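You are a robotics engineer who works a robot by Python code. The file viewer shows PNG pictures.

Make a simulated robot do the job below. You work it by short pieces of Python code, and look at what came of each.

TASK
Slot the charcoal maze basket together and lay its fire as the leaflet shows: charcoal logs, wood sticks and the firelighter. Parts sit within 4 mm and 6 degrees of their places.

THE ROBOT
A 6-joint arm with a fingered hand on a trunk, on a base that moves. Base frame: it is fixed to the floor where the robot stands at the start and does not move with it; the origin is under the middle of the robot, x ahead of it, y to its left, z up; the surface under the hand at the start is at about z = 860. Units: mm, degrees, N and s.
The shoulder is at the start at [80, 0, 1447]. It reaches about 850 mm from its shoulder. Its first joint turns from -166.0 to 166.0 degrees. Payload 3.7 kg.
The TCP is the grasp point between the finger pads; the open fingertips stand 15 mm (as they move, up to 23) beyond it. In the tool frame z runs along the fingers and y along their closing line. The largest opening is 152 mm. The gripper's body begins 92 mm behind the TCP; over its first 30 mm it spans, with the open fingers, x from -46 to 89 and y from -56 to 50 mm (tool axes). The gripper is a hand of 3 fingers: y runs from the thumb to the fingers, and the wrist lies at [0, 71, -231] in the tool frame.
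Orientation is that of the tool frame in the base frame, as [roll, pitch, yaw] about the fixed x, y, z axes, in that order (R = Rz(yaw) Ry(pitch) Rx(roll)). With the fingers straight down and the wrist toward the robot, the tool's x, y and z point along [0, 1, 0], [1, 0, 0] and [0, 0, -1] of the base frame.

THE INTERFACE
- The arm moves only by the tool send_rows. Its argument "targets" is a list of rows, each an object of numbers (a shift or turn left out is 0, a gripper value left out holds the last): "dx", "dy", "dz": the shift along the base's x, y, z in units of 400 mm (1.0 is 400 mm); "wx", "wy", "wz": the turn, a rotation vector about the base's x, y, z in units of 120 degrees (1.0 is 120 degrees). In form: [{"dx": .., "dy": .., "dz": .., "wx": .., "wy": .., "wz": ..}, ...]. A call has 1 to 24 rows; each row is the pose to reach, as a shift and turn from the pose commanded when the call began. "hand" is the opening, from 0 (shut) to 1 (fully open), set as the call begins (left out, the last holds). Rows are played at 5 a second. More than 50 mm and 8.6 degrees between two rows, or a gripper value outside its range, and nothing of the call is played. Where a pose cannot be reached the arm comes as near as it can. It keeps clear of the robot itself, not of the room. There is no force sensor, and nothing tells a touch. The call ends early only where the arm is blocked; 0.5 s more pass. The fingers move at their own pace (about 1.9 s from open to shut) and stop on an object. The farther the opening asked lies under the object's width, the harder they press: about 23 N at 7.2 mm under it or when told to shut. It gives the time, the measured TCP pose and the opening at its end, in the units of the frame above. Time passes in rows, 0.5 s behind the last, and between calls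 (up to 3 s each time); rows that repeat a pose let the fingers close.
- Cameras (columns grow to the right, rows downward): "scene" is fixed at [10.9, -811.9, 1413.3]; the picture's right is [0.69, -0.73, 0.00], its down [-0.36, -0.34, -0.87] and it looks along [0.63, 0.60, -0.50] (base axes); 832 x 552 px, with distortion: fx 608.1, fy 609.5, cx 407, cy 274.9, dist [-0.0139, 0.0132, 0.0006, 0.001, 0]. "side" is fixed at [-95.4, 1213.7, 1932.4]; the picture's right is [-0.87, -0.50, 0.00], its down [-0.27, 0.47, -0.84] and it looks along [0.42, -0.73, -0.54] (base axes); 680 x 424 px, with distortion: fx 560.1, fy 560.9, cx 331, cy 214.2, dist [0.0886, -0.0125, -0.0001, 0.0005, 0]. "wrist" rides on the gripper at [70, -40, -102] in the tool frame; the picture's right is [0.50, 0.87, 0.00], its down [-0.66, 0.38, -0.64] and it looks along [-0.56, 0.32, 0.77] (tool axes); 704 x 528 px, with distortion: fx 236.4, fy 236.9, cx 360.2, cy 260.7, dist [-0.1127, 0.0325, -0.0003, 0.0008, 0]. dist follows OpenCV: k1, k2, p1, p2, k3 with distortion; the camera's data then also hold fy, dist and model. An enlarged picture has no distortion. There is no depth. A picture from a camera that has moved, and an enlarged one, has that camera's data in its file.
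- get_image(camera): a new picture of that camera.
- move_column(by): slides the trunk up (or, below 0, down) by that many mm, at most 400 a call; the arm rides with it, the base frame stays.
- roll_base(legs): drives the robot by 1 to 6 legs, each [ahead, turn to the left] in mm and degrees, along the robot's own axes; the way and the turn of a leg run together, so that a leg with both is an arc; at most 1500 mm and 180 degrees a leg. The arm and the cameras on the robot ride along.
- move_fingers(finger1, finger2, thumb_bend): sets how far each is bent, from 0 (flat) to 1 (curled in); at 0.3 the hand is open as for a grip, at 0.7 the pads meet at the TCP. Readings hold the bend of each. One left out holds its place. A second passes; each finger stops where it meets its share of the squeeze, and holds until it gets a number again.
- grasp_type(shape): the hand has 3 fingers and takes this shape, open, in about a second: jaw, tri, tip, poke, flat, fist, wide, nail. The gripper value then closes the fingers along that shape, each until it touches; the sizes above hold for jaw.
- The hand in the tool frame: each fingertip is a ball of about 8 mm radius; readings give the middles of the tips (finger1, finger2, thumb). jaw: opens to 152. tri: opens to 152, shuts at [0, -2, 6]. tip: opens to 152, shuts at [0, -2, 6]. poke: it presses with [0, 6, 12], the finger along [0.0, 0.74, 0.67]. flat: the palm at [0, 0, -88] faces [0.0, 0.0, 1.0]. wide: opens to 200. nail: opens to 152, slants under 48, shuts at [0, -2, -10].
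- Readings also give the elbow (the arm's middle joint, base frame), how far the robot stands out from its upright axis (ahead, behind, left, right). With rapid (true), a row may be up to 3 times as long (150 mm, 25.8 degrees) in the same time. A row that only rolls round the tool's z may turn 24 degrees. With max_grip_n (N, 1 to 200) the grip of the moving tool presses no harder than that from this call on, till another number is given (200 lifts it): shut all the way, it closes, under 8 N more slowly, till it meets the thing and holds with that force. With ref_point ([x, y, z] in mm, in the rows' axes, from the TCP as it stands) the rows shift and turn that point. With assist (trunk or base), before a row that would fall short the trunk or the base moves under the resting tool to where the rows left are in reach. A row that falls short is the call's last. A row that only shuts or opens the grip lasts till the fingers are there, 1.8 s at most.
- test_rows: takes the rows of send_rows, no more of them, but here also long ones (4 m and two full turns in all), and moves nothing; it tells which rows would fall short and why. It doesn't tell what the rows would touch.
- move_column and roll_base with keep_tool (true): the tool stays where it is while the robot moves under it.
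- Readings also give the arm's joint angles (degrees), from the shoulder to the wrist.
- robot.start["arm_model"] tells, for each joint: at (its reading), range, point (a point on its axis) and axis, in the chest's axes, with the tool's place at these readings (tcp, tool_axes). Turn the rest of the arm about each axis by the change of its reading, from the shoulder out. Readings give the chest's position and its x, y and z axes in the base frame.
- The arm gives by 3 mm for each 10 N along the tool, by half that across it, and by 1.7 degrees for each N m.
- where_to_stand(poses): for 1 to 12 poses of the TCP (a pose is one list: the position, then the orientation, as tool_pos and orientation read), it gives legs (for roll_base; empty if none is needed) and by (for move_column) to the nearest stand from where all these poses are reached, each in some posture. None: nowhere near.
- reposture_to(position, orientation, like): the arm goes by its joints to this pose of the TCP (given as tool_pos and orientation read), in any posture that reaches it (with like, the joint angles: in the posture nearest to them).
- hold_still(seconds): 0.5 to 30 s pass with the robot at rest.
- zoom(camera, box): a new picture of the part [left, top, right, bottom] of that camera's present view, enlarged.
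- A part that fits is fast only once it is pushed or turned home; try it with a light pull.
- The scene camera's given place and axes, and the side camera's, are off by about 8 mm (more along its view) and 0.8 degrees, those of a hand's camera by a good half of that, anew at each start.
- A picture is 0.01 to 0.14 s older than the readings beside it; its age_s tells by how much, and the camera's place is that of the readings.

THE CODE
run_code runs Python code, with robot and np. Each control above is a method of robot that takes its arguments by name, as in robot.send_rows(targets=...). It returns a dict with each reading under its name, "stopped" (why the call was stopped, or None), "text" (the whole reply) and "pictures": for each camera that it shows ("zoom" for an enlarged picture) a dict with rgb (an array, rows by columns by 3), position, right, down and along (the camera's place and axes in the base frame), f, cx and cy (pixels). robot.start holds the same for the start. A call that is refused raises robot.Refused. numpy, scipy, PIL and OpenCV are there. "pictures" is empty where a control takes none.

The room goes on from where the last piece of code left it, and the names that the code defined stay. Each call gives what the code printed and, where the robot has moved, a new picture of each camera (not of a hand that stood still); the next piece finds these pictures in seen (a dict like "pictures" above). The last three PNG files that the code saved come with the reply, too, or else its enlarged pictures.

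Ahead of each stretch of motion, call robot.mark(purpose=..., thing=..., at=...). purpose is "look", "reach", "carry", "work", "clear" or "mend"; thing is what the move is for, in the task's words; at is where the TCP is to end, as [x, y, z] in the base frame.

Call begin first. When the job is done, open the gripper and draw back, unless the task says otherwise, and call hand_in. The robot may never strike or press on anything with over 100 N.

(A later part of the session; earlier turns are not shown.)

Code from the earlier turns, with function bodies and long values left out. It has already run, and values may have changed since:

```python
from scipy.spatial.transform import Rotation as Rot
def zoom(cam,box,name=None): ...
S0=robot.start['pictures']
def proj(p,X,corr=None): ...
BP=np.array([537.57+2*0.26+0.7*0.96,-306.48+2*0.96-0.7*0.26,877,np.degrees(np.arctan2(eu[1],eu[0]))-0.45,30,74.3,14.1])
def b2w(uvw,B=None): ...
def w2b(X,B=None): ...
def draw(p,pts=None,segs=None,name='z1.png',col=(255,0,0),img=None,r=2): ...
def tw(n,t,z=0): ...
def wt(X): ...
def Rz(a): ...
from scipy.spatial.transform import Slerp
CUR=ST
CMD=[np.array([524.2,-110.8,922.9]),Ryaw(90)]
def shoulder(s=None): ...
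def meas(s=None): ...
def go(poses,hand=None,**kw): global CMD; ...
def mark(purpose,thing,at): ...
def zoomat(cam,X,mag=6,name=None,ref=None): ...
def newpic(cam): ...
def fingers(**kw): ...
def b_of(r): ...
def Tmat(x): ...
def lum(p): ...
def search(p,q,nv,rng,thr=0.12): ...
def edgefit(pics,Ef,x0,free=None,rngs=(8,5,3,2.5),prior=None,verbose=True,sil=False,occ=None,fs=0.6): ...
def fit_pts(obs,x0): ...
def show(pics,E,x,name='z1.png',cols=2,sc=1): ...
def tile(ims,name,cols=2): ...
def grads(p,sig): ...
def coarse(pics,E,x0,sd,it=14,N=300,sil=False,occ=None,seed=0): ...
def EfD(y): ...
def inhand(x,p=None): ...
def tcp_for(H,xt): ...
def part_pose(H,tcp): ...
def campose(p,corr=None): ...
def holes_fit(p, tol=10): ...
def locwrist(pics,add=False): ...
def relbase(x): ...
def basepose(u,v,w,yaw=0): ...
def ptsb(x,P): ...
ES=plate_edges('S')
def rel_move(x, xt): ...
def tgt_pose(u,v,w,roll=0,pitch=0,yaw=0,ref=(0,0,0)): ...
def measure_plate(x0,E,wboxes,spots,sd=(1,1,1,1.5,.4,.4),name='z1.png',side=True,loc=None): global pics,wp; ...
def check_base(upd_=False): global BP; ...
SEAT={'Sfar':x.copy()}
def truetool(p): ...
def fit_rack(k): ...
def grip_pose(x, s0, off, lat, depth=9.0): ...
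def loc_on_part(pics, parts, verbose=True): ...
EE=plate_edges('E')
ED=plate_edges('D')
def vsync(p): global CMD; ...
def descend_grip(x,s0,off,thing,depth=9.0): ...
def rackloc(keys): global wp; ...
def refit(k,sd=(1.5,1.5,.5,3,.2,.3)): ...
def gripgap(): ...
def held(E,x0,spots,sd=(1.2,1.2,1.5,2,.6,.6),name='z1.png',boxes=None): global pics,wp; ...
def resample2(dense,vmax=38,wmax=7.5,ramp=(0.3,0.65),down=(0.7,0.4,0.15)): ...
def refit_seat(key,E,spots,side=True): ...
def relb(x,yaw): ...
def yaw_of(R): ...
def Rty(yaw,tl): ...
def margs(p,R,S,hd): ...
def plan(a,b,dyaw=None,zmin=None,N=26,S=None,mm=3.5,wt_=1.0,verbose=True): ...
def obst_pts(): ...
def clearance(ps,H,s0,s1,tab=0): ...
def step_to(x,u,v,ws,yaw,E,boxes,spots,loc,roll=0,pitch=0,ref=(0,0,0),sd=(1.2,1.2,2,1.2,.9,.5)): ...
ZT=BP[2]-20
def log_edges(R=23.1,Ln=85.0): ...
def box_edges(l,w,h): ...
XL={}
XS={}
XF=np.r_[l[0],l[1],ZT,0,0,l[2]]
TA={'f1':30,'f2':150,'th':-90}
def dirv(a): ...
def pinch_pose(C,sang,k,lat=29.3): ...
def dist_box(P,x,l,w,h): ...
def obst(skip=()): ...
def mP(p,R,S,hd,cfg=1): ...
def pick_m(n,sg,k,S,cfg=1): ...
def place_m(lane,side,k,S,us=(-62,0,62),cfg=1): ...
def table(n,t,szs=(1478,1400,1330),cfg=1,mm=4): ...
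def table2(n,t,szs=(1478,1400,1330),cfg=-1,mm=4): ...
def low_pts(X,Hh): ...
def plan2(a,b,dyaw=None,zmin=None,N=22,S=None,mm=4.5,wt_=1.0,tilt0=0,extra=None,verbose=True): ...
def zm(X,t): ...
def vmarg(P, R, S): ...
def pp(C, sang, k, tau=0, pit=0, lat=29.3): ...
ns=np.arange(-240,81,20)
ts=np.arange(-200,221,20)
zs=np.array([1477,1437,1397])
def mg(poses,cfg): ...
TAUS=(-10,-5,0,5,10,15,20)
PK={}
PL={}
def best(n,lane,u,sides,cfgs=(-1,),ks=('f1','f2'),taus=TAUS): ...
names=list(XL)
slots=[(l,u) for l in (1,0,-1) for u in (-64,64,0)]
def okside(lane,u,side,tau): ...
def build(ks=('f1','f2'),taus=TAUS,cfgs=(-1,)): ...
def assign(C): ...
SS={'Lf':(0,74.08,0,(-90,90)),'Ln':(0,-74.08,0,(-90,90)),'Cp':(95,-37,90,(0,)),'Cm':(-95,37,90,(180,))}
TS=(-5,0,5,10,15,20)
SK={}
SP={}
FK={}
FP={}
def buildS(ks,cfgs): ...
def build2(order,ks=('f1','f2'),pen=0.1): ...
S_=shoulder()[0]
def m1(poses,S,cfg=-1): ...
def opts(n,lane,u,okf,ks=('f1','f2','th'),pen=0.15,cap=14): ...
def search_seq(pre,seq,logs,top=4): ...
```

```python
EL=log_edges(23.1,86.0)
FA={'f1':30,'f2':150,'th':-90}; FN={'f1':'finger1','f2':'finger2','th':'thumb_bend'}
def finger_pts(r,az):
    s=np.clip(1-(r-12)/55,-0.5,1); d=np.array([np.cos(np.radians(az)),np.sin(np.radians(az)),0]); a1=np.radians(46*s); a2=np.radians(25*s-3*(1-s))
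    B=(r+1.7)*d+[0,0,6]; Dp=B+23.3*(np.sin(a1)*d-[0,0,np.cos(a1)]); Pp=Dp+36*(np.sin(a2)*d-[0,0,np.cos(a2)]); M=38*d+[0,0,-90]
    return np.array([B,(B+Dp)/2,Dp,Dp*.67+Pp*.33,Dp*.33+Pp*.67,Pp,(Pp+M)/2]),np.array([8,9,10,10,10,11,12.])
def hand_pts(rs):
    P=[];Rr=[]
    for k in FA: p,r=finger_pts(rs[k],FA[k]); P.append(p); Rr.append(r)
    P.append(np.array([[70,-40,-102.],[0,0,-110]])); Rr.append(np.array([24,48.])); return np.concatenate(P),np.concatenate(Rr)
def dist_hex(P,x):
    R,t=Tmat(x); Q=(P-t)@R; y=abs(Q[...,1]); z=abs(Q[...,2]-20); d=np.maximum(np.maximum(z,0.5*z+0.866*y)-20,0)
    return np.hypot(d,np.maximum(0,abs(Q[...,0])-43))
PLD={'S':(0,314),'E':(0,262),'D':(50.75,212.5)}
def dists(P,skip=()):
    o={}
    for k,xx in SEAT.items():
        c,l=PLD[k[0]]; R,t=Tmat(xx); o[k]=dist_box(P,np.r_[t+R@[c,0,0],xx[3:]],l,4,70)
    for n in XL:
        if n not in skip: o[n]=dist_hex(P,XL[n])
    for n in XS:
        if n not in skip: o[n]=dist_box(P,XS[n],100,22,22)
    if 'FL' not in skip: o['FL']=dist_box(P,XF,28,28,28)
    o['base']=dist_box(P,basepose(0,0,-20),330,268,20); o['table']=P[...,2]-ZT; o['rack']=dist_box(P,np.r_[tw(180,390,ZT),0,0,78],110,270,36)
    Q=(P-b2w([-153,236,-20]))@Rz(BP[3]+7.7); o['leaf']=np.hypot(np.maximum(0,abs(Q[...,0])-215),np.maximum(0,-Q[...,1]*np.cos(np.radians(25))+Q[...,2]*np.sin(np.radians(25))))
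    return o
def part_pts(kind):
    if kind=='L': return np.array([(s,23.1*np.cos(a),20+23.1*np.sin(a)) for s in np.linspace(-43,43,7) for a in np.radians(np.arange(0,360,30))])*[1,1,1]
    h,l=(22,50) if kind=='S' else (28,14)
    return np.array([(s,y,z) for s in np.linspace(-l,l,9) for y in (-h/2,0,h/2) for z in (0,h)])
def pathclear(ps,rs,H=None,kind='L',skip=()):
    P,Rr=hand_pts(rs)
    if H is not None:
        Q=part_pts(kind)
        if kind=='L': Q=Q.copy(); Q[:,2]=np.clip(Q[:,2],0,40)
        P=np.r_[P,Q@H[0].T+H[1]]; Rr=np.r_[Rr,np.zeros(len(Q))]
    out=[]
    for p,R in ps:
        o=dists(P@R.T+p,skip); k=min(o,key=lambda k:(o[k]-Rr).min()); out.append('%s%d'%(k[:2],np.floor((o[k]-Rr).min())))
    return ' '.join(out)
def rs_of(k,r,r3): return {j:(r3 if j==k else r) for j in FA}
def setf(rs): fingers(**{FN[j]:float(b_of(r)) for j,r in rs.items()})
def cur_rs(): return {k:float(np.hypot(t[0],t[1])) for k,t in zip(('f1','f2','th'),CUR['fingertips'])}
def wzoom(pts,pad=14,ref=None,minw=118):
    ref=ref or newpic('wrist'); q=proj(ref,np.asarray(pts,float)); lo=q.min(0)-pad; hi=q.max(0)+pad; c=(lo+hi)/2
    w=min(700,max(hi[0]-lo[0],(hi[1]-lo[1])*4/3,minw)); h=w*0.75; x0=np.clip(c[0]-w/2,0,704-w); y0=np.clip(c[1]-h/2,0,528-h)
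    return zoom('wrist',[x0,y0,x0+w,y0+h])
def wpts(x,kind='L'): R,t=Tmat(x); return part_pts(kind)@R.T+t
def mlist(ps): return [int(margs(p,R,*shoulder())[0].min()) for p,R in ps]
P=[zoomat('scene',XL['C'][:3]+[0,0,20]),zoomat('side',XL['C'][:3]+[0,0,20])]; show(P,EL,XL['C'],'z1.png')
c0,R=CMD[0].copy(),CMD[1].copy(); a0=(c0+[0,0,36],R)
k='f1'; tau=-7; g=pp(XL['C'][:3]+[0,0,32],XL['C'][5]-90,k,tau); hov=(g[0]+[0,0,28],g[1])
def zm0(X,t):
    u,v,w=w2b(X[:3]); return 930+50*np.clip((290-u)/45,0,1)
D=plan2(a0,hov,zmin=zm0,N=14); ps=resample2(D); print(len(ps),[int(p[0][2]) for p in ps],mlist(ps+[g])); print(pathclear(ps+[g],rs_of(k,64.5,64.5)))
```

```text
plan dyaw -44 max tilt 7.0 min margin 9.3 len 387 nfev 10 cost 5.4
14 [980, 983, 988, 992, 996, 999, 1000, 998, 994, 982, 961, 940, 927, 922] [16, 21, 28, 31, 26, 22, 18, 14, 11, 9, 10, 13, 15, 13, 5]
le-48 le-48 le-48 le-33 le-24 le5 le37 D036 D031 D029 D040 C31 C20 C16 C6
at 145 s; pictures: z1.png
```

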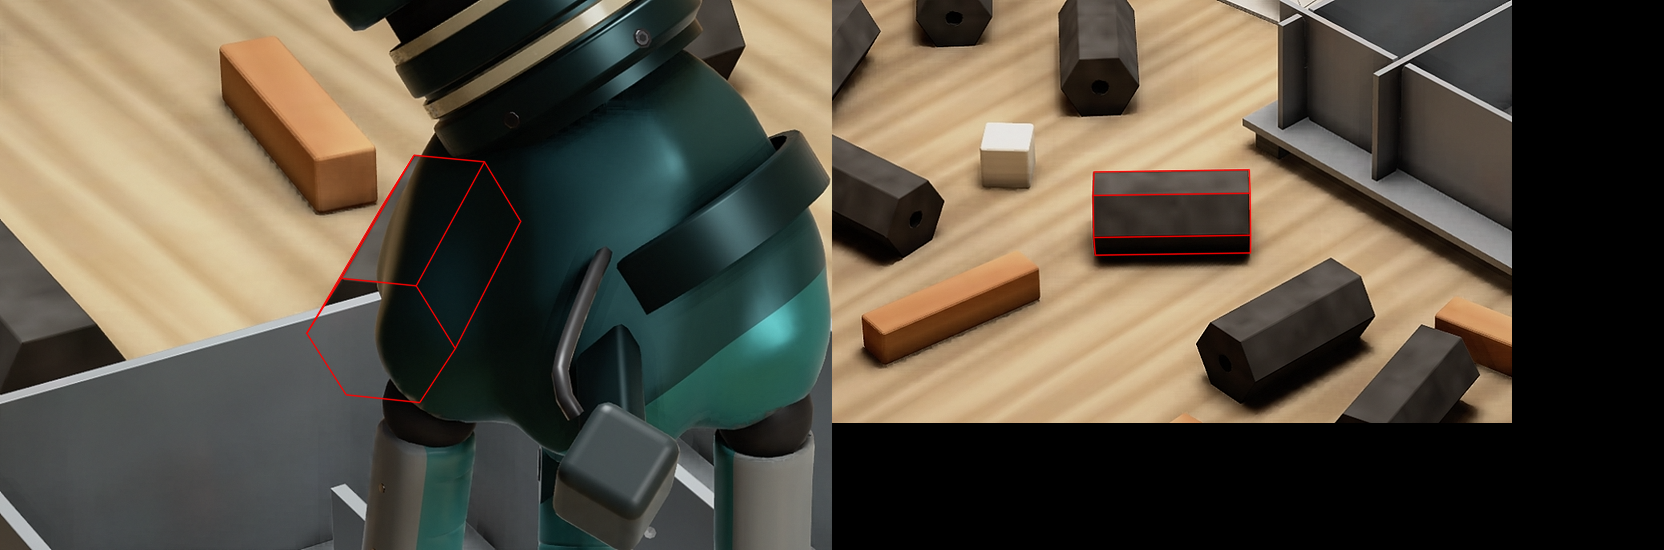

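```python
def dists(P,skip=()):
    o={}
    for k,xx in SEAT.items():
        c,l=PLD[k[0]]; R,t=Tmat(xx); o[k]=dist_box(P,np.r_[t+R@[c,0,0],xx[3:]],l,4,70)
    for n in XL:
        if n not in skip: o[n]=dist_hex(P,XL[n])
    for n in XS:
        if n not in skip: o[n]=dist_box(P,XS[n],100,22,22)
    if 'FL' not in skip: o['FL']=dist_box(P,XF,28,28,28)
    o['base']=dist_box(P,basepose(0,0,-20),330,268,20); o['table']=P[...,2]-ZT; o['rack']=dist_box(P,np.r_[tw(180,390,ZT),0,0,78],110,270,36)
    Q=(P-b2w([-153,236,-20]))@Rz(BP[3]+7.7); o['leaf']=np.hypot(np.maximum(0,abs(Q[...,0])-215),np.maximum(0,Q[...,1]*np.cos(np.radians(25))+Q[...,2]*np.sin(np.radians(25))))
    return o
Rl=Rz(BP[3]+7.7); F0=b2w([-153,236,-20]); up=Rl@np.array([0,-np.sin(np.radians(25)),np.cos(np.radians(25))])
draw(S0['scene'],None,[[F0-215*Rl[:,0],F0+215*Rl[:,0],F0+215*Rl[:,0]+300*up,F0-215*Rl[:,0]+300*up,F0-215*Rl[:,0]]],name='z3.png')
def zm0(X,t):
    u,v,w=w2b(X[:3]); return 925+48*np.clip((290-u)/45,0,1)
D=plan2(a0,hov,zmin=zm0,N=14); ps=resample2(D); print([int(p[0][2]) for p in ps]); pc=pathclear(ps+[g],rs_of(k,64.5,64.5)); print(pc)
assert '-' not in pc
mark('clear','divider',a0[0])
go([(c0+[0,0,z],R) for z in (3,4,16,36)],hand=22/152)
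mark('reach','charcoal log',hov[0])
go(ps,hand=(64.5-8)/76)
print(cur_rs())
P=[zoomat('scene',XL['C'][:3]+[0,0,30]),zoomat('side',XL['C'][:3]+[0,0,30])]
wp=[wzoom(wpts(XL['C']))]; dc=loc_on_part(wp,[(EL,XL['C'])]); t=truetool(wp[0]); print(dc,t[0]-CMD[0],meas()[0]-CMD[0]); show(P+wp,EL,XL['C'],'z1.png')
```

```text
plan dyaw -44 max tilt 7.0 min margin 10.4 len 379 nfev 11 cost 4.8
[980, 983, 987, 991, 993, 995, 994, 990, 981, 961, 941, 927, 922]
Sn21 Sn26 D025 D027 Ep30 Ep31 D031 D028 D021 D032 C30 C20 C16 C6
t 146.0 stopped None pos [ 498.2 -343.5  976.5] err [-1.54  1.18 -2.7 ] rot err [-0.03 -0.08 -0.09] w 23.0 tips [[17.8, 10.3, 6.3], [-16.2, 10.3, 6.2], [0.4, -19.4, 6.0]] q [71.4, 21.5, 0.0, 84.2, -14.3, -71.4, -157.5] chest [158.2, 24.2, 1476.7]
t 149.7 stopped None pos [692.6 -57.8 921.9] err [ 1.46 -1.83 -0.57] rot err [-0.08 -0.58  0.24] w 110.2 tips [[55.0, 32.0, 5.6], [-54.9, 32.2, 6.5], [0.5, -64.8, 5.6]] q [20.7, 34.3, 0.0, 48.1, -41.1, -97.6, -61.1] chest [157.9, 26.3, 1477.5]
{'f1': 63.631753079732135, 'f2': 63.64628818713626, 'th': 64.80192898363443}
fit [ 606.73  -49.35 1017.5     0.01   -0.01    0.28] sd [0.19 0.2  0.24 0.05 0.05 0.08] [('wr', 164, 135, 0.33)]
[ 2.06 -1.22 -1.62  0.04 -0.19  0.19] [-0.41  0.22 -0.72] [ 1.46 -1.83 -0.57]
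at 150 s; pictures: scene, wrist, side, z3.png, z1.png
```

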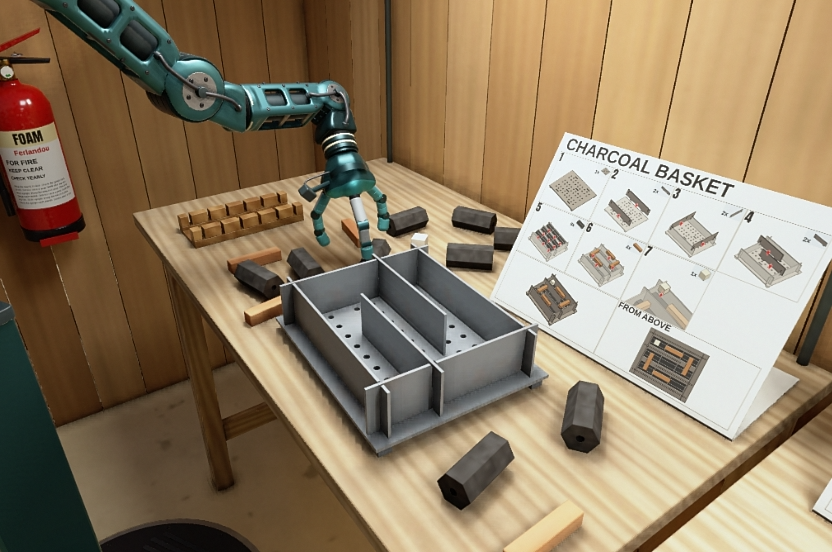

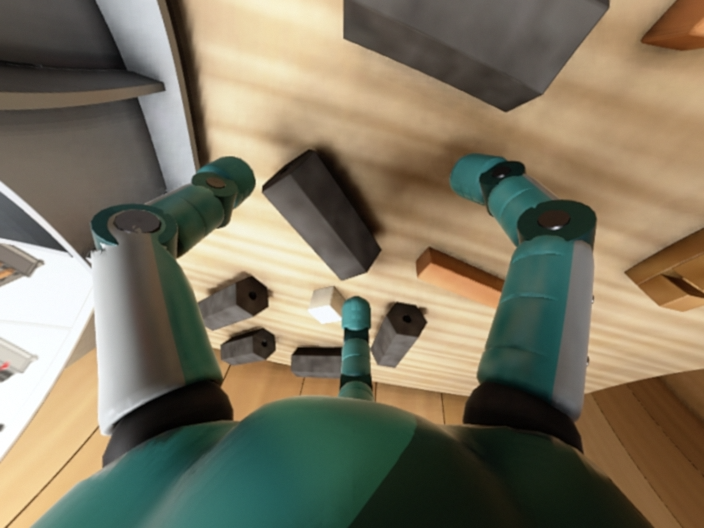

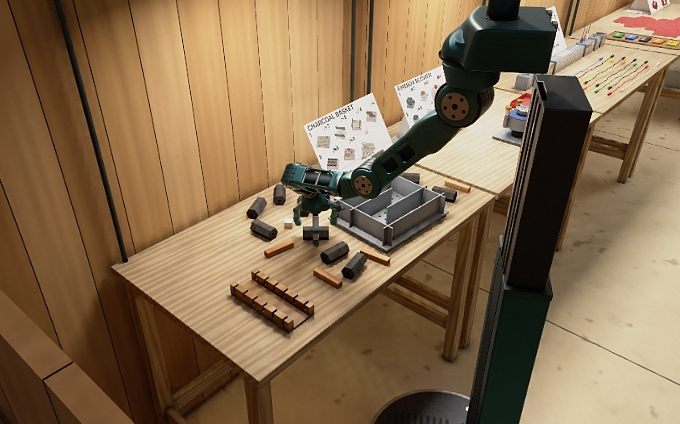

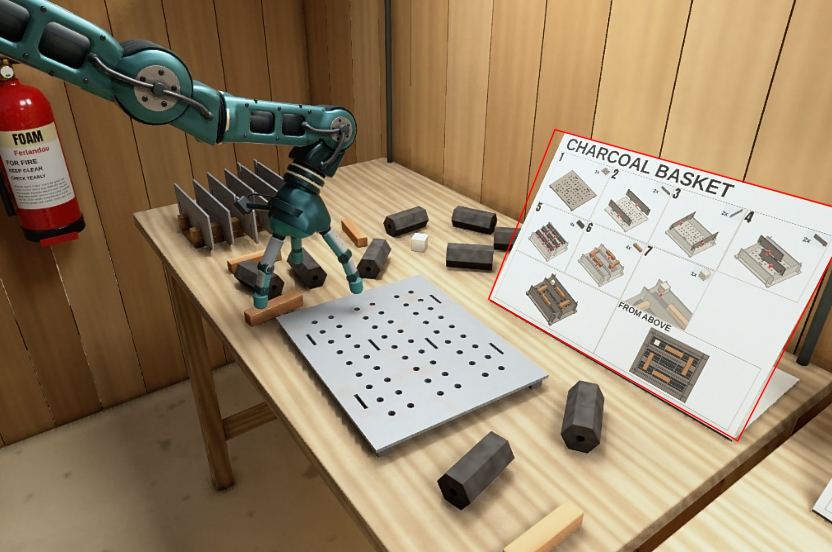

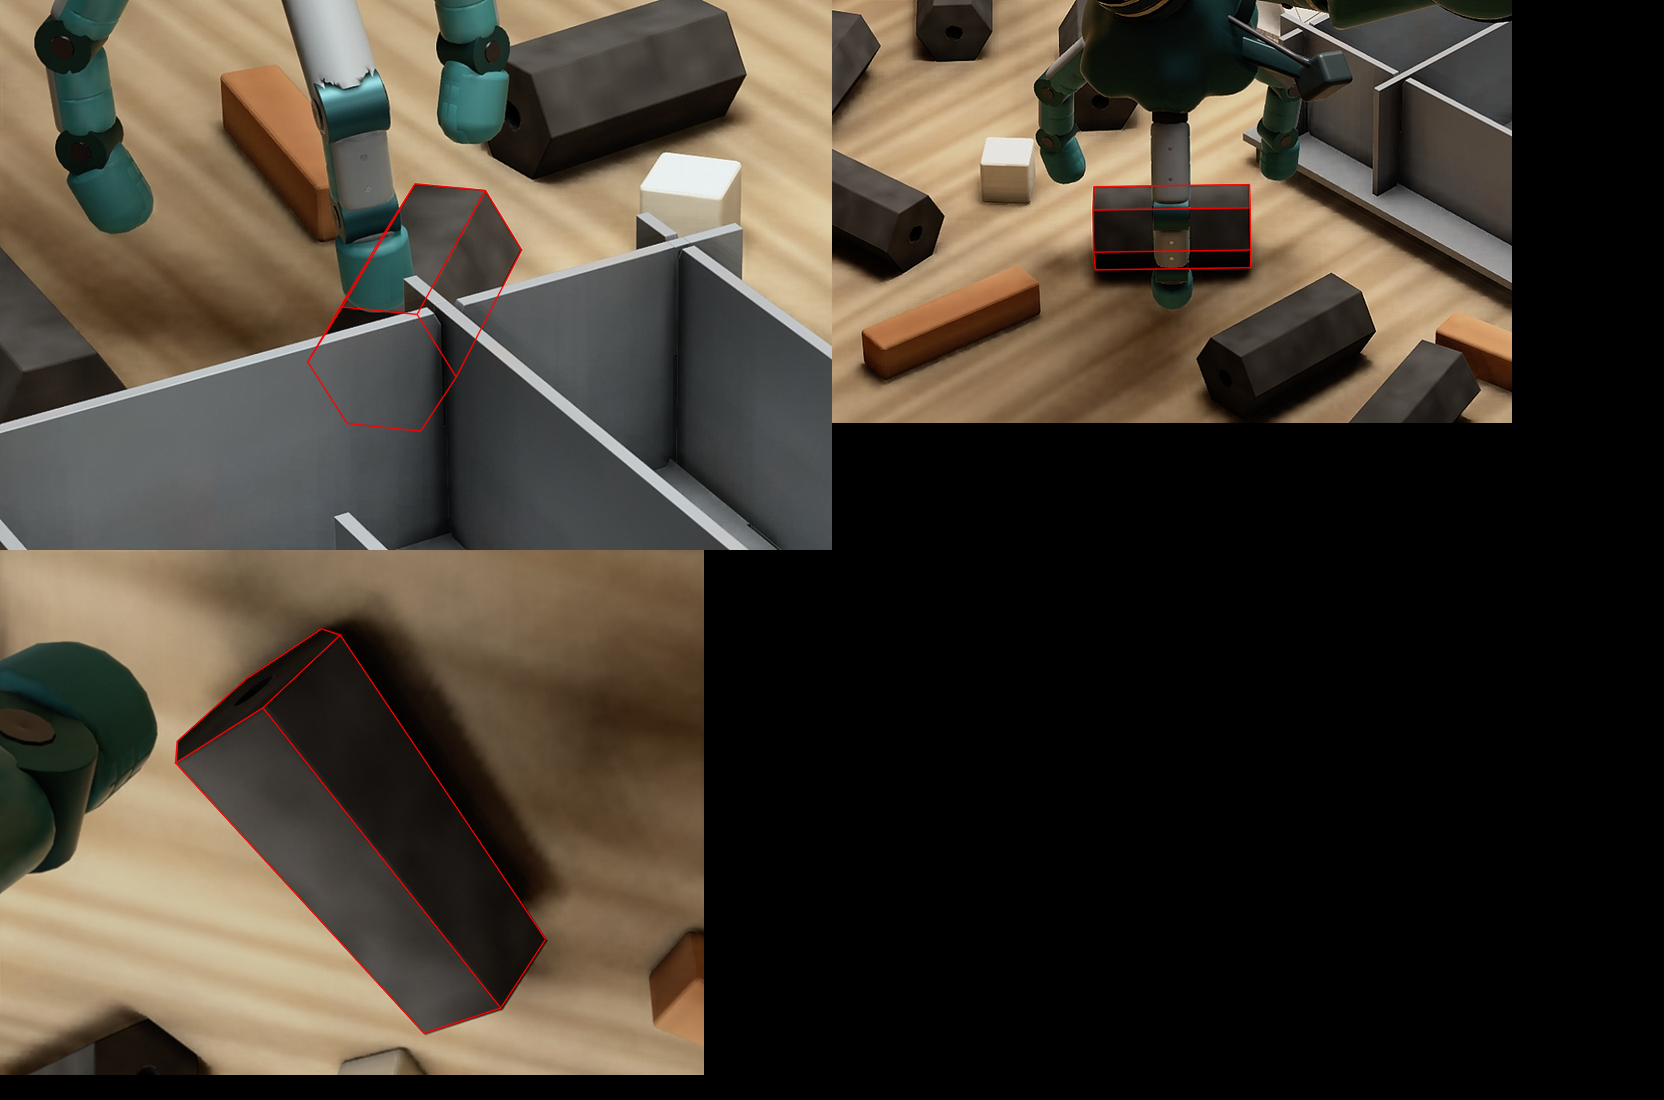

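```python
vsync(wp[0]); mark('reach','charcoal log',g[0])
go([(g[0]+[0,0,z],g[1]) for z in (18,7,1.5,0)])
setf(rs_of(k,42,45))
def logH(x0,E=None,kind='L',sd=(1.2,1.2,1,3,1,1),cams=('scene','side')):
    # pose of a held part from the wrist camera alone (relative to the hand)
    global wp
    E=E or EL; wp=[wzoom(wpts(x0,kind))]
    x=coarse(wp,E,x0,sd,it=9,N=150); x=edgefit(wp,lambda y:E,x,rngs=(4,3,2.5)); tt=truetool(wp[0]); Rp,tp=Tmat(x); H=(tt[1].T@Rp,(tp-tt[0])@tt[1])
    return x,H
x,H=logH(XL['C']); print(x-XL['C'])
Rp,tp=Tmat(x); tt=truetool(wp[0]); print('tips in log',((np.array(CUR['fingertips'])@tt[1].T+tt[0])-tp)@Rp)
P=[zoomat('scene',XL['C'][:3]+[0,0,30]),zoomat('side',XL['C'][:3]+[0,0,30])]; show(P+wp,EL,x,'z1.png')
```

```text
t 150.9 stopped None pos [693.2 -57.  892.3] err [ 2.06 -1.03 -2.17] rot err [0.14 0.22 0.22] w 110.2 tips [[55.0, 32.0, 5.6], [-54.9, 32.2, 6.5], [0.5, -64.8, 5.6]] q [20.7, 39.3, 0.0, 31.7, -40.7, -89.5, -54.1] chest [157.9, 26.2, 1477.5]
t 152.1 stopped None pos [692.9 -58.6 892.7] err [ 1.76 -2.63 -1.77] rot err [-0.12  0.36  0.19] w 61.6 tips [[40.7, 24.3, 6.0], [-58.8, 34.0, 5.2], [-0.2, -42.1, 6.6]] q [20.7, 39.4, 0.0, 31.6, -40.8, -89.6, -54.1] chest [157.7, 26.1, 1477.5]
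[0.5, 0.38, 0.53] [47.4, 67.9, 42.1]
fit [706.71 -75.16 859.96  -8.23   1.16 203.27] sd [0.55 0.56 0.31 1.16 0.51 0.37] [('wr', 168, 66, 0.21)]
[ 0.31  6.42 -0.13 -8.23  1.16 -7.52]
tips in log [[ 12.33 -68.97  10.94]
 [-56.33   1.17  29.95]
 [ 39.72   1.55  29.9 ]]
at 152 s; pictures: scene, wrist, side, z1.png
```

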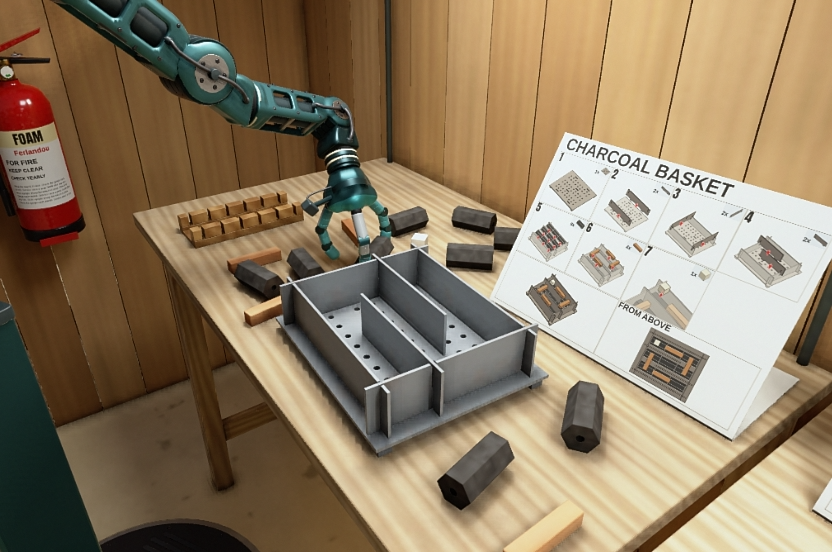

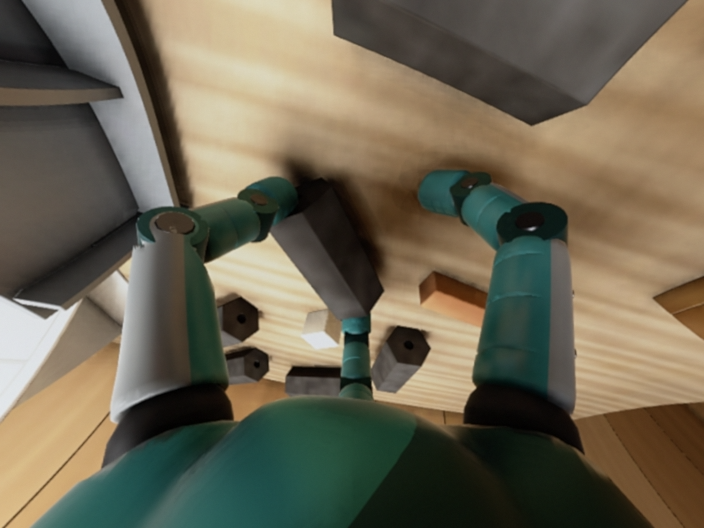

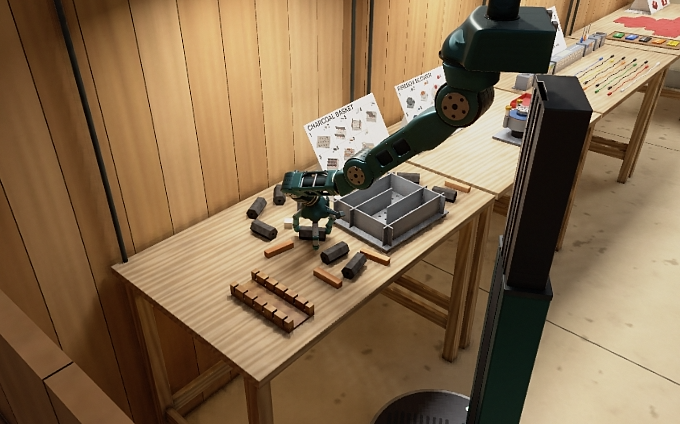

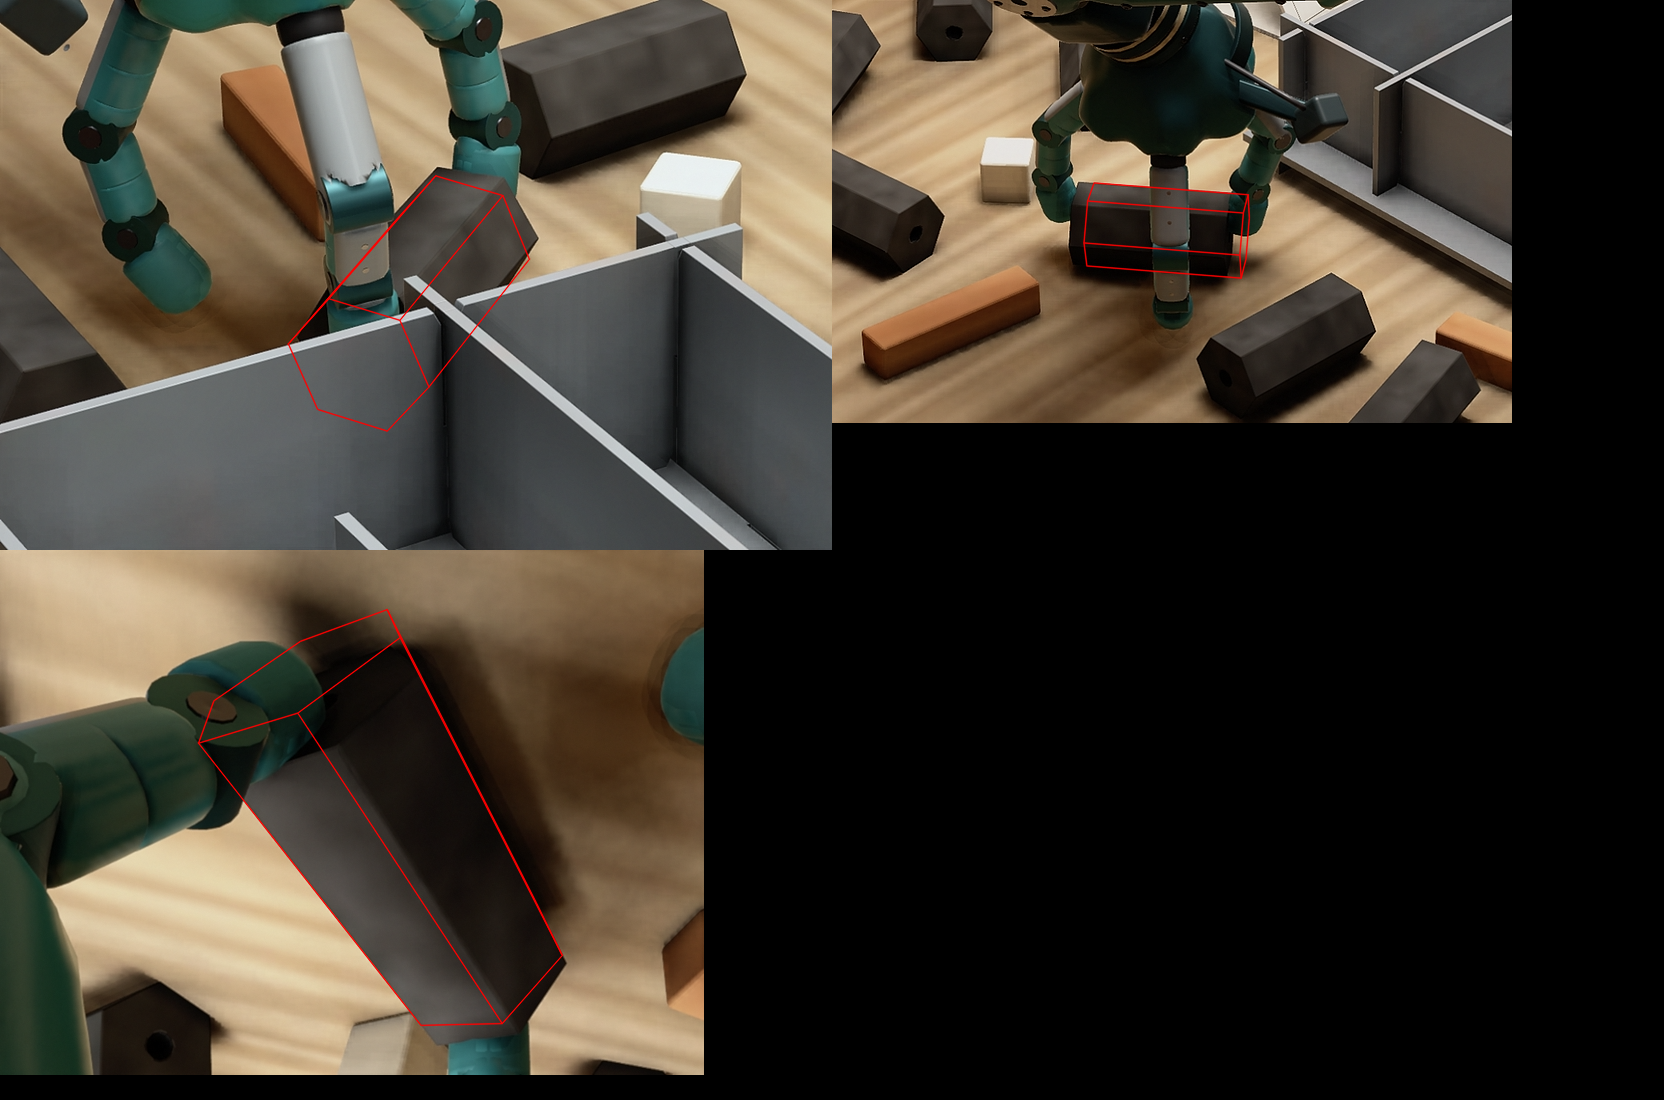

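```python
def from_tips(k,tt,zoff,yaw0):
    T={j:np.array(t)@tt[1].T+tt[0] for j,t in zip(('f1','f2','th'),CUR['fingertips'])}; A,B=[T[j] for j in T if j!=k]; d=A-B; yw=np.degrees(np.arctan2(d[1],d[0])); yw=yaw0+(yw-yaw0+90)%180-90
    return np.r_[(A+B)/2-[0,0,zoff],0,0,yw]
x0=from_tips(k,tt,30,XL['C'][5]); x0[2]=ZT
xf=coarse(P,EL,x0,(1.5,1.5,.3,1,.3,1.5)); xf=edgefit(P,lambda y:EL,xf,rngs=(4,3,2.5))
x,H=logH(xf,sd=(1,1,1,1,.5,.5)); print(x-xf, x-XL['C'])
Rp,tp=Tmat(x); tt=truetool(wp[0]); print('tips in log',((np.array(CUR['fingertips'])@tt[1].T+tt[0])-tp)@Rp)
show(P,EL,xf,'z1.png'); show(wp,EL,x,'z2.png',cols=1)
```

```text
fit [715.19 -74.49 860.6    0.62   0.35 202.76] sd [0.14 0.22 0.1  0.34 0.16 0.15] [('sc', 105, 56, 0.45), ('si', 94, 61, 0.33)]
fit [716.2  -76.52 858.9    0.27   1.13 203.22] sd [0.16 0.13 0.12 0.26 0.11 0.09] [('wr', 166, 120, 0.27)]
[ 1.01 -2.03 -1.7  -0.35  0.78  0.45] [ 9.8   5.06 -1.18  0.27  1.13 -7.58]
tips in log [[ 20.57 -71.56  22.26]
 [-48.17   0.54  30.71]
 [ 47.89   1.01  30.56]]
at 152 s; pictures: z1.png, z2.png
```

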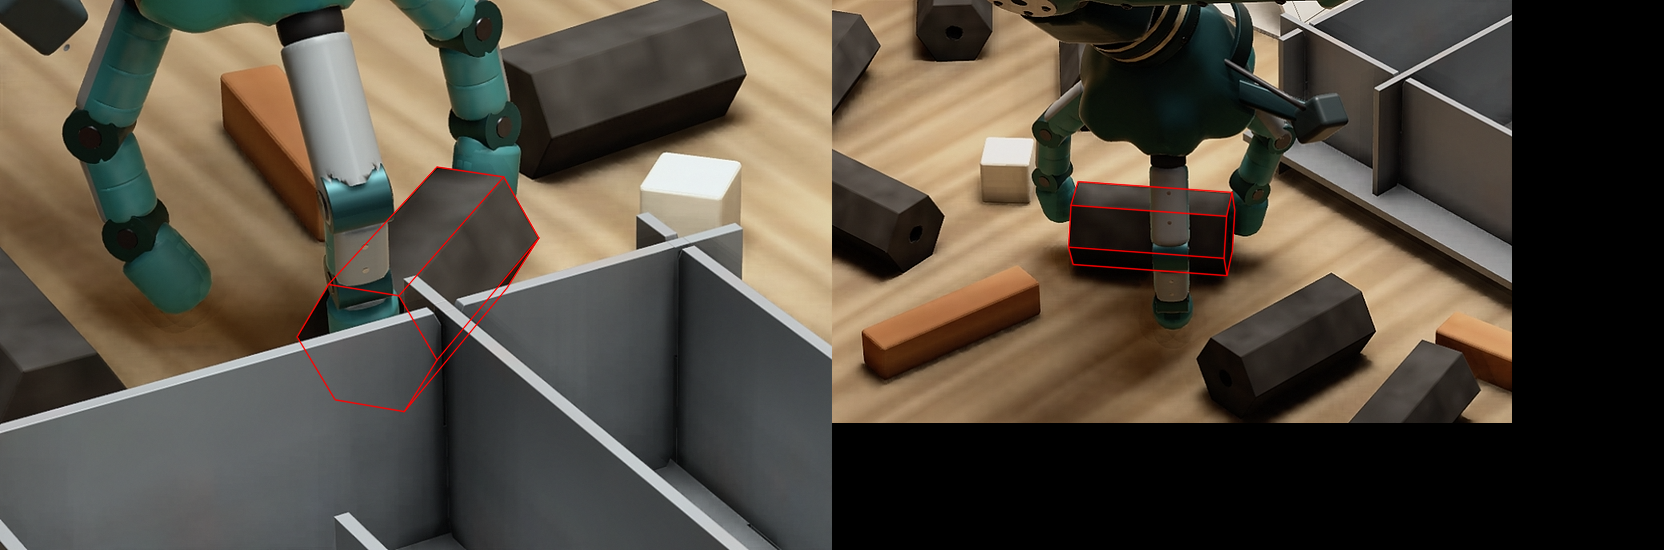

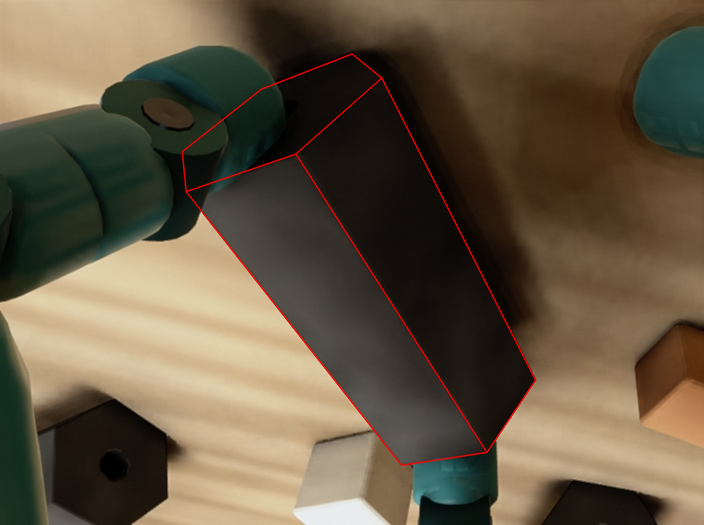

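```python
from scipy import ndimage as ndi
GX,GY=np.meshgrid(np.arange(250,1150,3.),np.arange(-800,450,3.),indexing='ij'); GP=np.stack([GX,GY,np.zeros_like(GX)],-1)
def hmap(skip=(),pad=12,slope=1.0):
    h=np.full(GX.shape,ZT); B=[]
    for k,xx in SEAT.items():
        c,l=PLD[k[0]]; R,t=Tmat(xx); B.append((np.r_[t+R@[c,0,0],0,0,xx[5]],l,4,70))
    B+=[(XL[n],86,44,40) for n in XL if n not in skip]+[(XS[n],100,22,22) for n in XS if n not in skip]+([(XF,28,28,28)] if 'FL' not in skip else [])+[(np.r_[tw(180,390,ZT),0,0,78],110,270,36)]
    for x,l,w,hh in B:
        x=np.r_[x[:3],0,0,x[5]]; d=dist_box(GP,x,l,w,1e5); h=np.maximum(h,x[2]+hh-slope*np.maximum(0,d-pad))
    return h
def zfun(rs,H=None,kind='L',skip=(),mar=10,pad=12,slope=1.0):
    h=hmap(skip,pad,slope); P=np.array([finger_pts(rs[k],FA[k])[0][0]+[0,0,8] for k in FA])
    if H is not None:
        l,w={'L':(43,16),'S':(50,11),'F':(14,14)}[kind]; P=np.r_[P,np.array([(s,y,0) for s in (-l,0,l) for y in (-w,w)])@H[0].T+H[1]]
    def f(X,t):
        Q=P@Rty(X[5],X[3:5]).T; hh=ndi.map_coordinates(h,[(Q[:,0]+X[0]-250)/3,(Q[:,1]+X[1]+800)/3],order=1,mode='nearest'); v=hh+mar-Q[:,2]
        return np.log(np.exp((v-v.max())/1.0).sum())*1.0+v.max()
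    return f
def line(a,b,n=12):
    sl=Slerp([0,1],Rot.from_matrix(np.array([a[1],b[1]]))); return [(a[0]+(b[0]-a[0])*t,sl(t).as_matrix()) for t in np.linspace(0,1,n)]
def up(a,z): return (a[0]+[0,0,z],a[1])
def here(): return (CMD[0].copy(),CMD[1].copy())
def yaw_for(H,k,sang):
    # part yaw (rel. basket: 0/90/180/270) that puts the third finger toward sang (base frame)
    d=np.array([np.cos(np.radians(FA[k])),np.sin(np.radians(FA[k])),0])@H[0]; a=np.degrees(np.arctan2(d[1],d[0])); return int(round((sang-a-BP[3])/90))%4*90
CMD=[tt[0]+(xf[:3]-x[:3]),tt[1]]
yw=yaw_for(H,k,BP[3]+90); rs=cur_rs(); b=tcp_for(H,tgt_pose(64,74.08,82,yaw=yw)); a=here()
D=line(a,up(a,18))[:-1]+plan2(up(a,18),b,zmin=zfun(rs,H,skip=('C',)),N=14); ps=resample2(D,ramp=(0.15,0.4,0.75))
print(yw,len(ps),[int(p[0][2]) for p in ps],mlist(ps)); print(pathclear(ps,rs,H,skip=('C',)))
print(pathclear([up(b,-z) for z in range(0,83,10)],rs,None,skip=('C',)),mlist([up(b,-82)]))
```

```text
plan dyaw 51 max tilt 7.0 min margin 9.2 len 274 nfev 18 cost 3.6
180 12 [899, 912, 936, 965, 985, 997, 1003, 1003, 1001, 998, 996, 995] [5, 9, 15, 14, 16, 20, 25, 32, 37, 30, 26, 24]
ta4 ta18 ta42 D047 Sf35 Ep19 Ep17 Ep18 Ep17 Ep17 Sf25 Sf25
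Ep38 Ep30 Ep22 Ep16 Ep12 Ep12 Ep11 Ep10 D110 [32]
at 152 s; pictures: none, as the robot has not moved
```

```python
def basket_edges():
    return [({'S':ES,'E':EE,'D':ED}[k_[0]],xx) for k_,xx in SEAT.items()]
def measure_held(x0,E=None,kind='L',sd=(1.5,1.5,1.5,3,1,1),fixed=True):
    global wp,wl,P
    E=E or EL; ref=newpic('wrist'); wp=[wzoom(wpts(x0,kind),ref=ref)]
    wl=[zoom('wrist',b) for b in ([60,0,360,225],[350,0,650,225],[230,150,480,338])]
    locwrist(wl); 
    for p in wp: p['dc']=wl[0].get('dc',np.zeros(6))
    x=coarse(wp,E,x0,sd,it=9,N=150); x=edgefit(wp,lambda y:E,x,rngs=(4,3,2.5)); tt=truetool(wp[0]); Rp,tp=Tmat(x); H=(tt[1].T@Rp,(tp-tt[0])@tt[1])
    P=[zoomat('scene',x[:3]+[0,0,30]),zoomat('side',x[:3]+[0,0,30])] if fixed else []
    print('rel',relbase(x),'true-CMD',tt[0]-CMD[0],'tips in part',(((np.array(CUR['fingertips'])@tt[1].T+tt[0])-tp)@Rp).round(1).tolist()); show(P+wp,E,x,'z1.png'); return x,H
mark('carry','charcoal log',b[0]); go(ps)
x,H2=measure_held(tgt_pose(64,74.08,82,yaw=yw))
```

```text
t 154.8 stopped None pos [ 604.8 -271.5  994.2] err [-0.34 -0.24 -1.54] rot err [ 0.64  0.01 -0.18] w 60.7 tips [[40.4, 23.5, 5.3], [-59.4, 35.0, 5.0], [0.3, -40.3, 6.5]] q [55.9, 19.3, 0.0, 89.7, -18.8, -68.5, -147.0] chest [158.2, 26.0, 1477.5]
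holes [6, 14, 4] dc [ 1.72 -0.05 -0.28 -0.02  0.1  -0.02] rms px 0.22
fit [ 633.08 -261.8   961.93   -1.29    0.27 -107.89] sd [0.16 0.1  0.13 0.26 0.12 0.08] [('wr', 166, 130, 0.24)]
rel [ 66.14  72.77  81.85  -1.29   0.27 178.2 ] true-CMD [ 0.4   0.91 -0.56] tips in part [[24.0, -69.3, 21.2], [-48.3, -0.2, 30.7], [47.8, 1.7, 30.1]]
at 155 s; pictures: scene, wrist, side, z1.png
```

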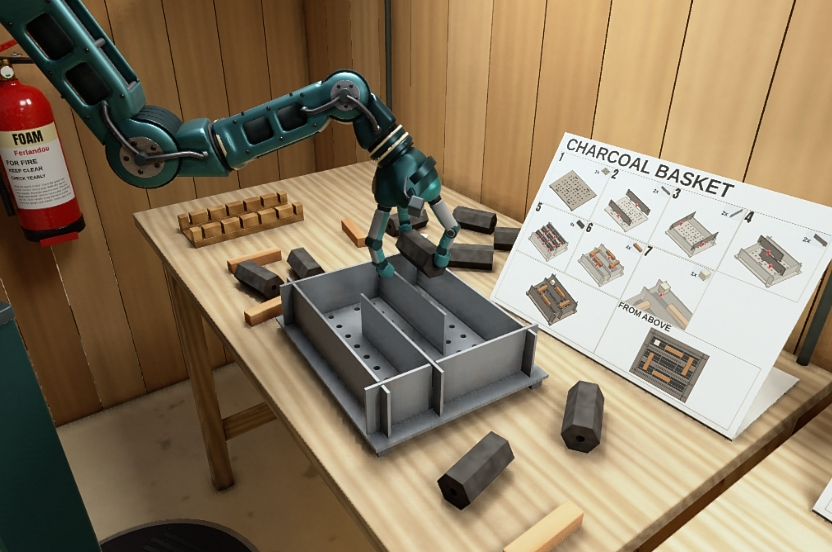

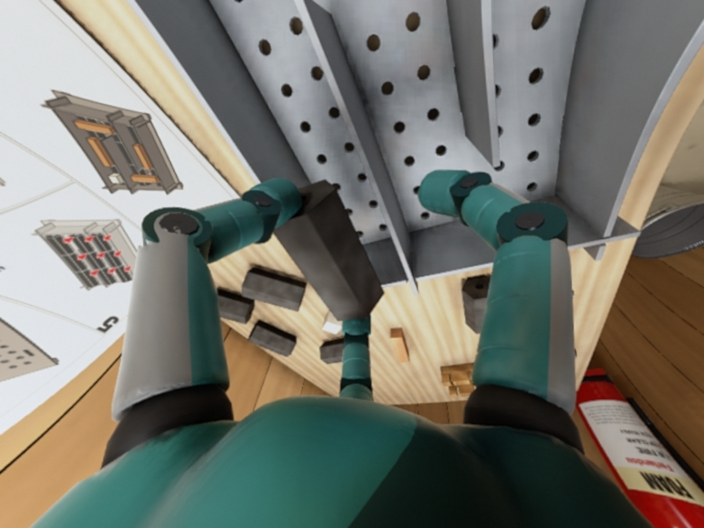

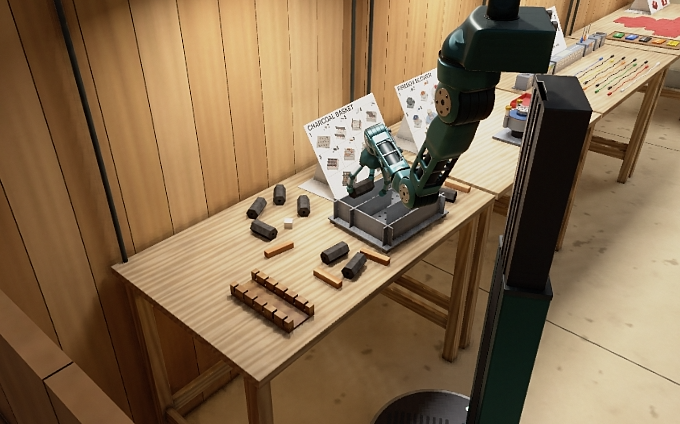

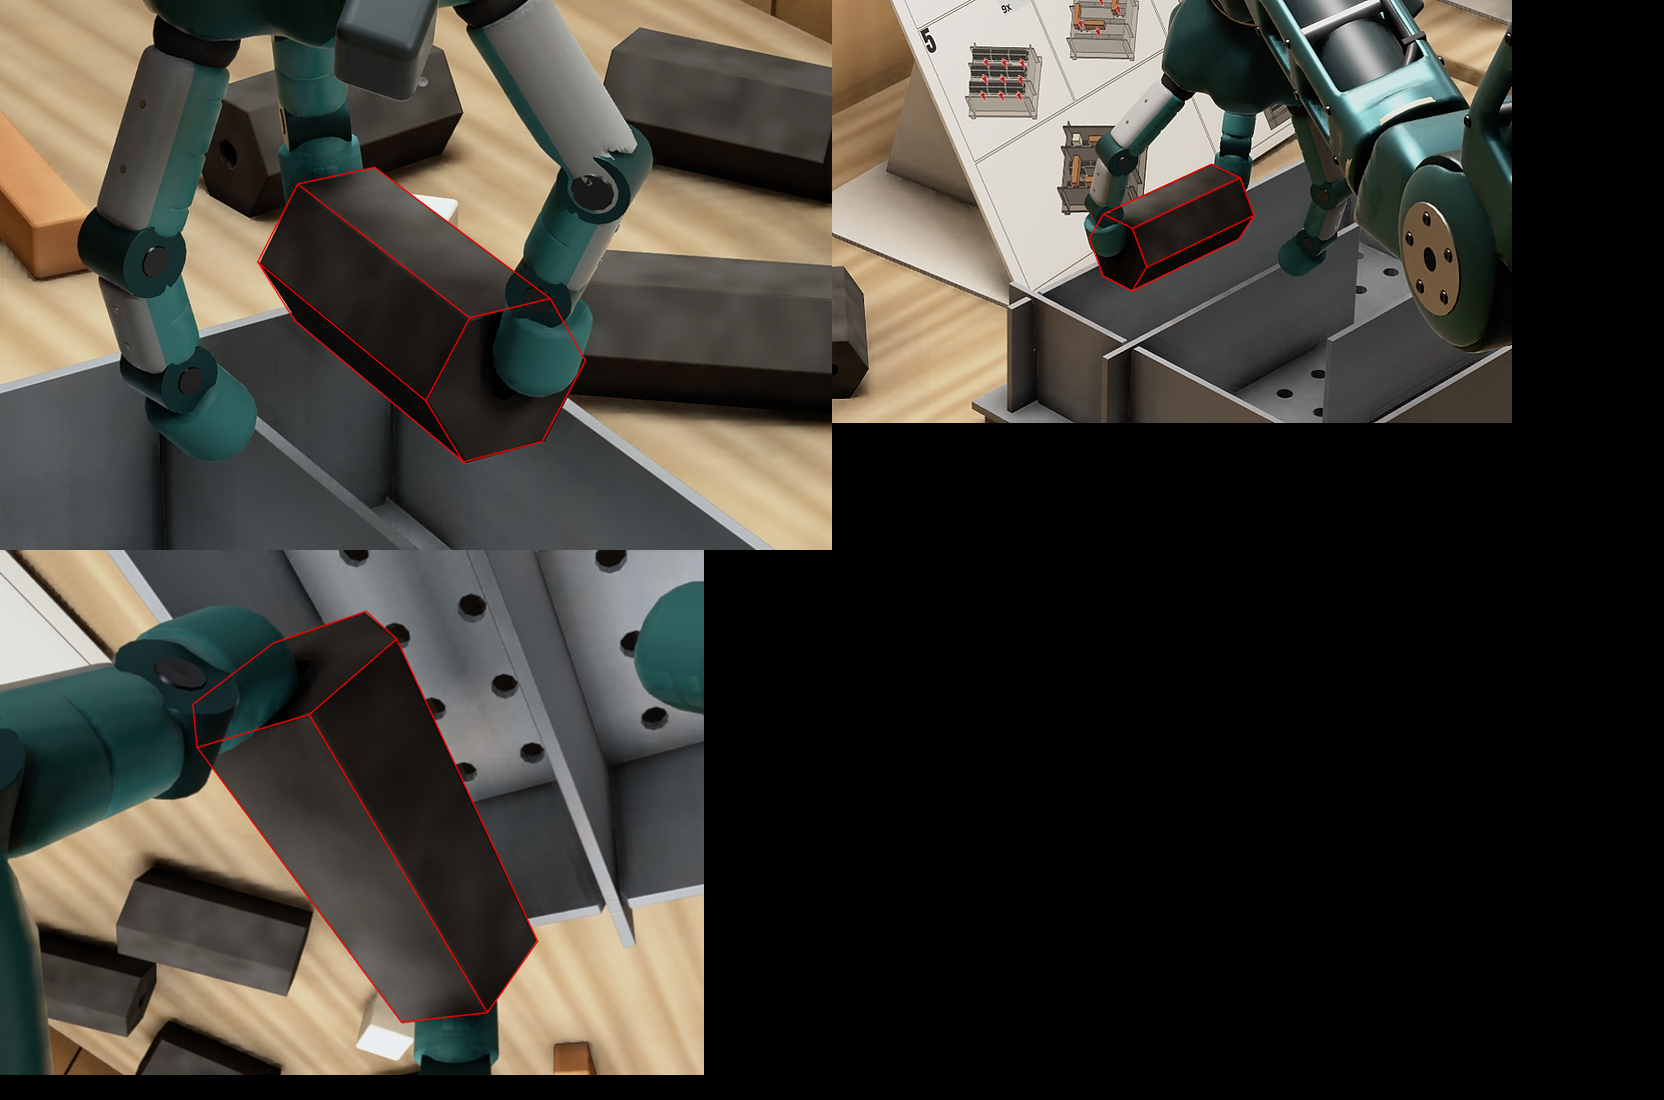

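```python
H=H2; mark('carry','charcoal log',tcp_for(H,tgt_pose(66,74.08,0,yaw=yw))[0])
ps=[rel_move(x,tgt_pose(66,74.08,w,yaw=yw)) for w in (74,56,34,16,6,1.5,-0.3)]
print(pathclear(ps,cur_rs(),None,skip=('C',))); go(ps)
x,H2=measure_held(tgt_pose(66,74.08,0,yaw=yw))
```

```text
Ep31 Ep17 Ep11 Ep10 Ep10 Ep10 D19
t 156.7 stopped None pos [ 606.7 -273.3  913. ] err [ 0.71 -1.03 -0.14] rot err [ 0.34 -0.41 -0.01] w 60.4 tips [[40.4, 23.5, 5.3], [-59.4, 35.0, 5.0], [0.3, -40.3, 6.5]] q [56.5, 17.6, 0.0, 73.7, -20.6, -49.4, -142.1] chest [157.8, 26.3, 1477.5]
holes [2, 2, 2] dc [ 0.57 -1.12 -0.71  0.17  0.15  0.02] rms px 0.58
fit [ 635.3  -262.38  879.73    0.04    0.09 -106.14] sd [0.49 0.25 0.29 0.36 0.21 0.16] [('wr', 166, 83, 0.27)]
rel [ 66.19  75.06  -0.35   0.04   0.09 179.95] true-CMD [ 1.4   0.41 -0.68] tips in part [[24.6, -69.0, 21.0], [-48.0, -0.2, 30.4], [48.1, 2.0, 30.3]]
at 157 s; pictures: scene, wrist, side, z1.png
```

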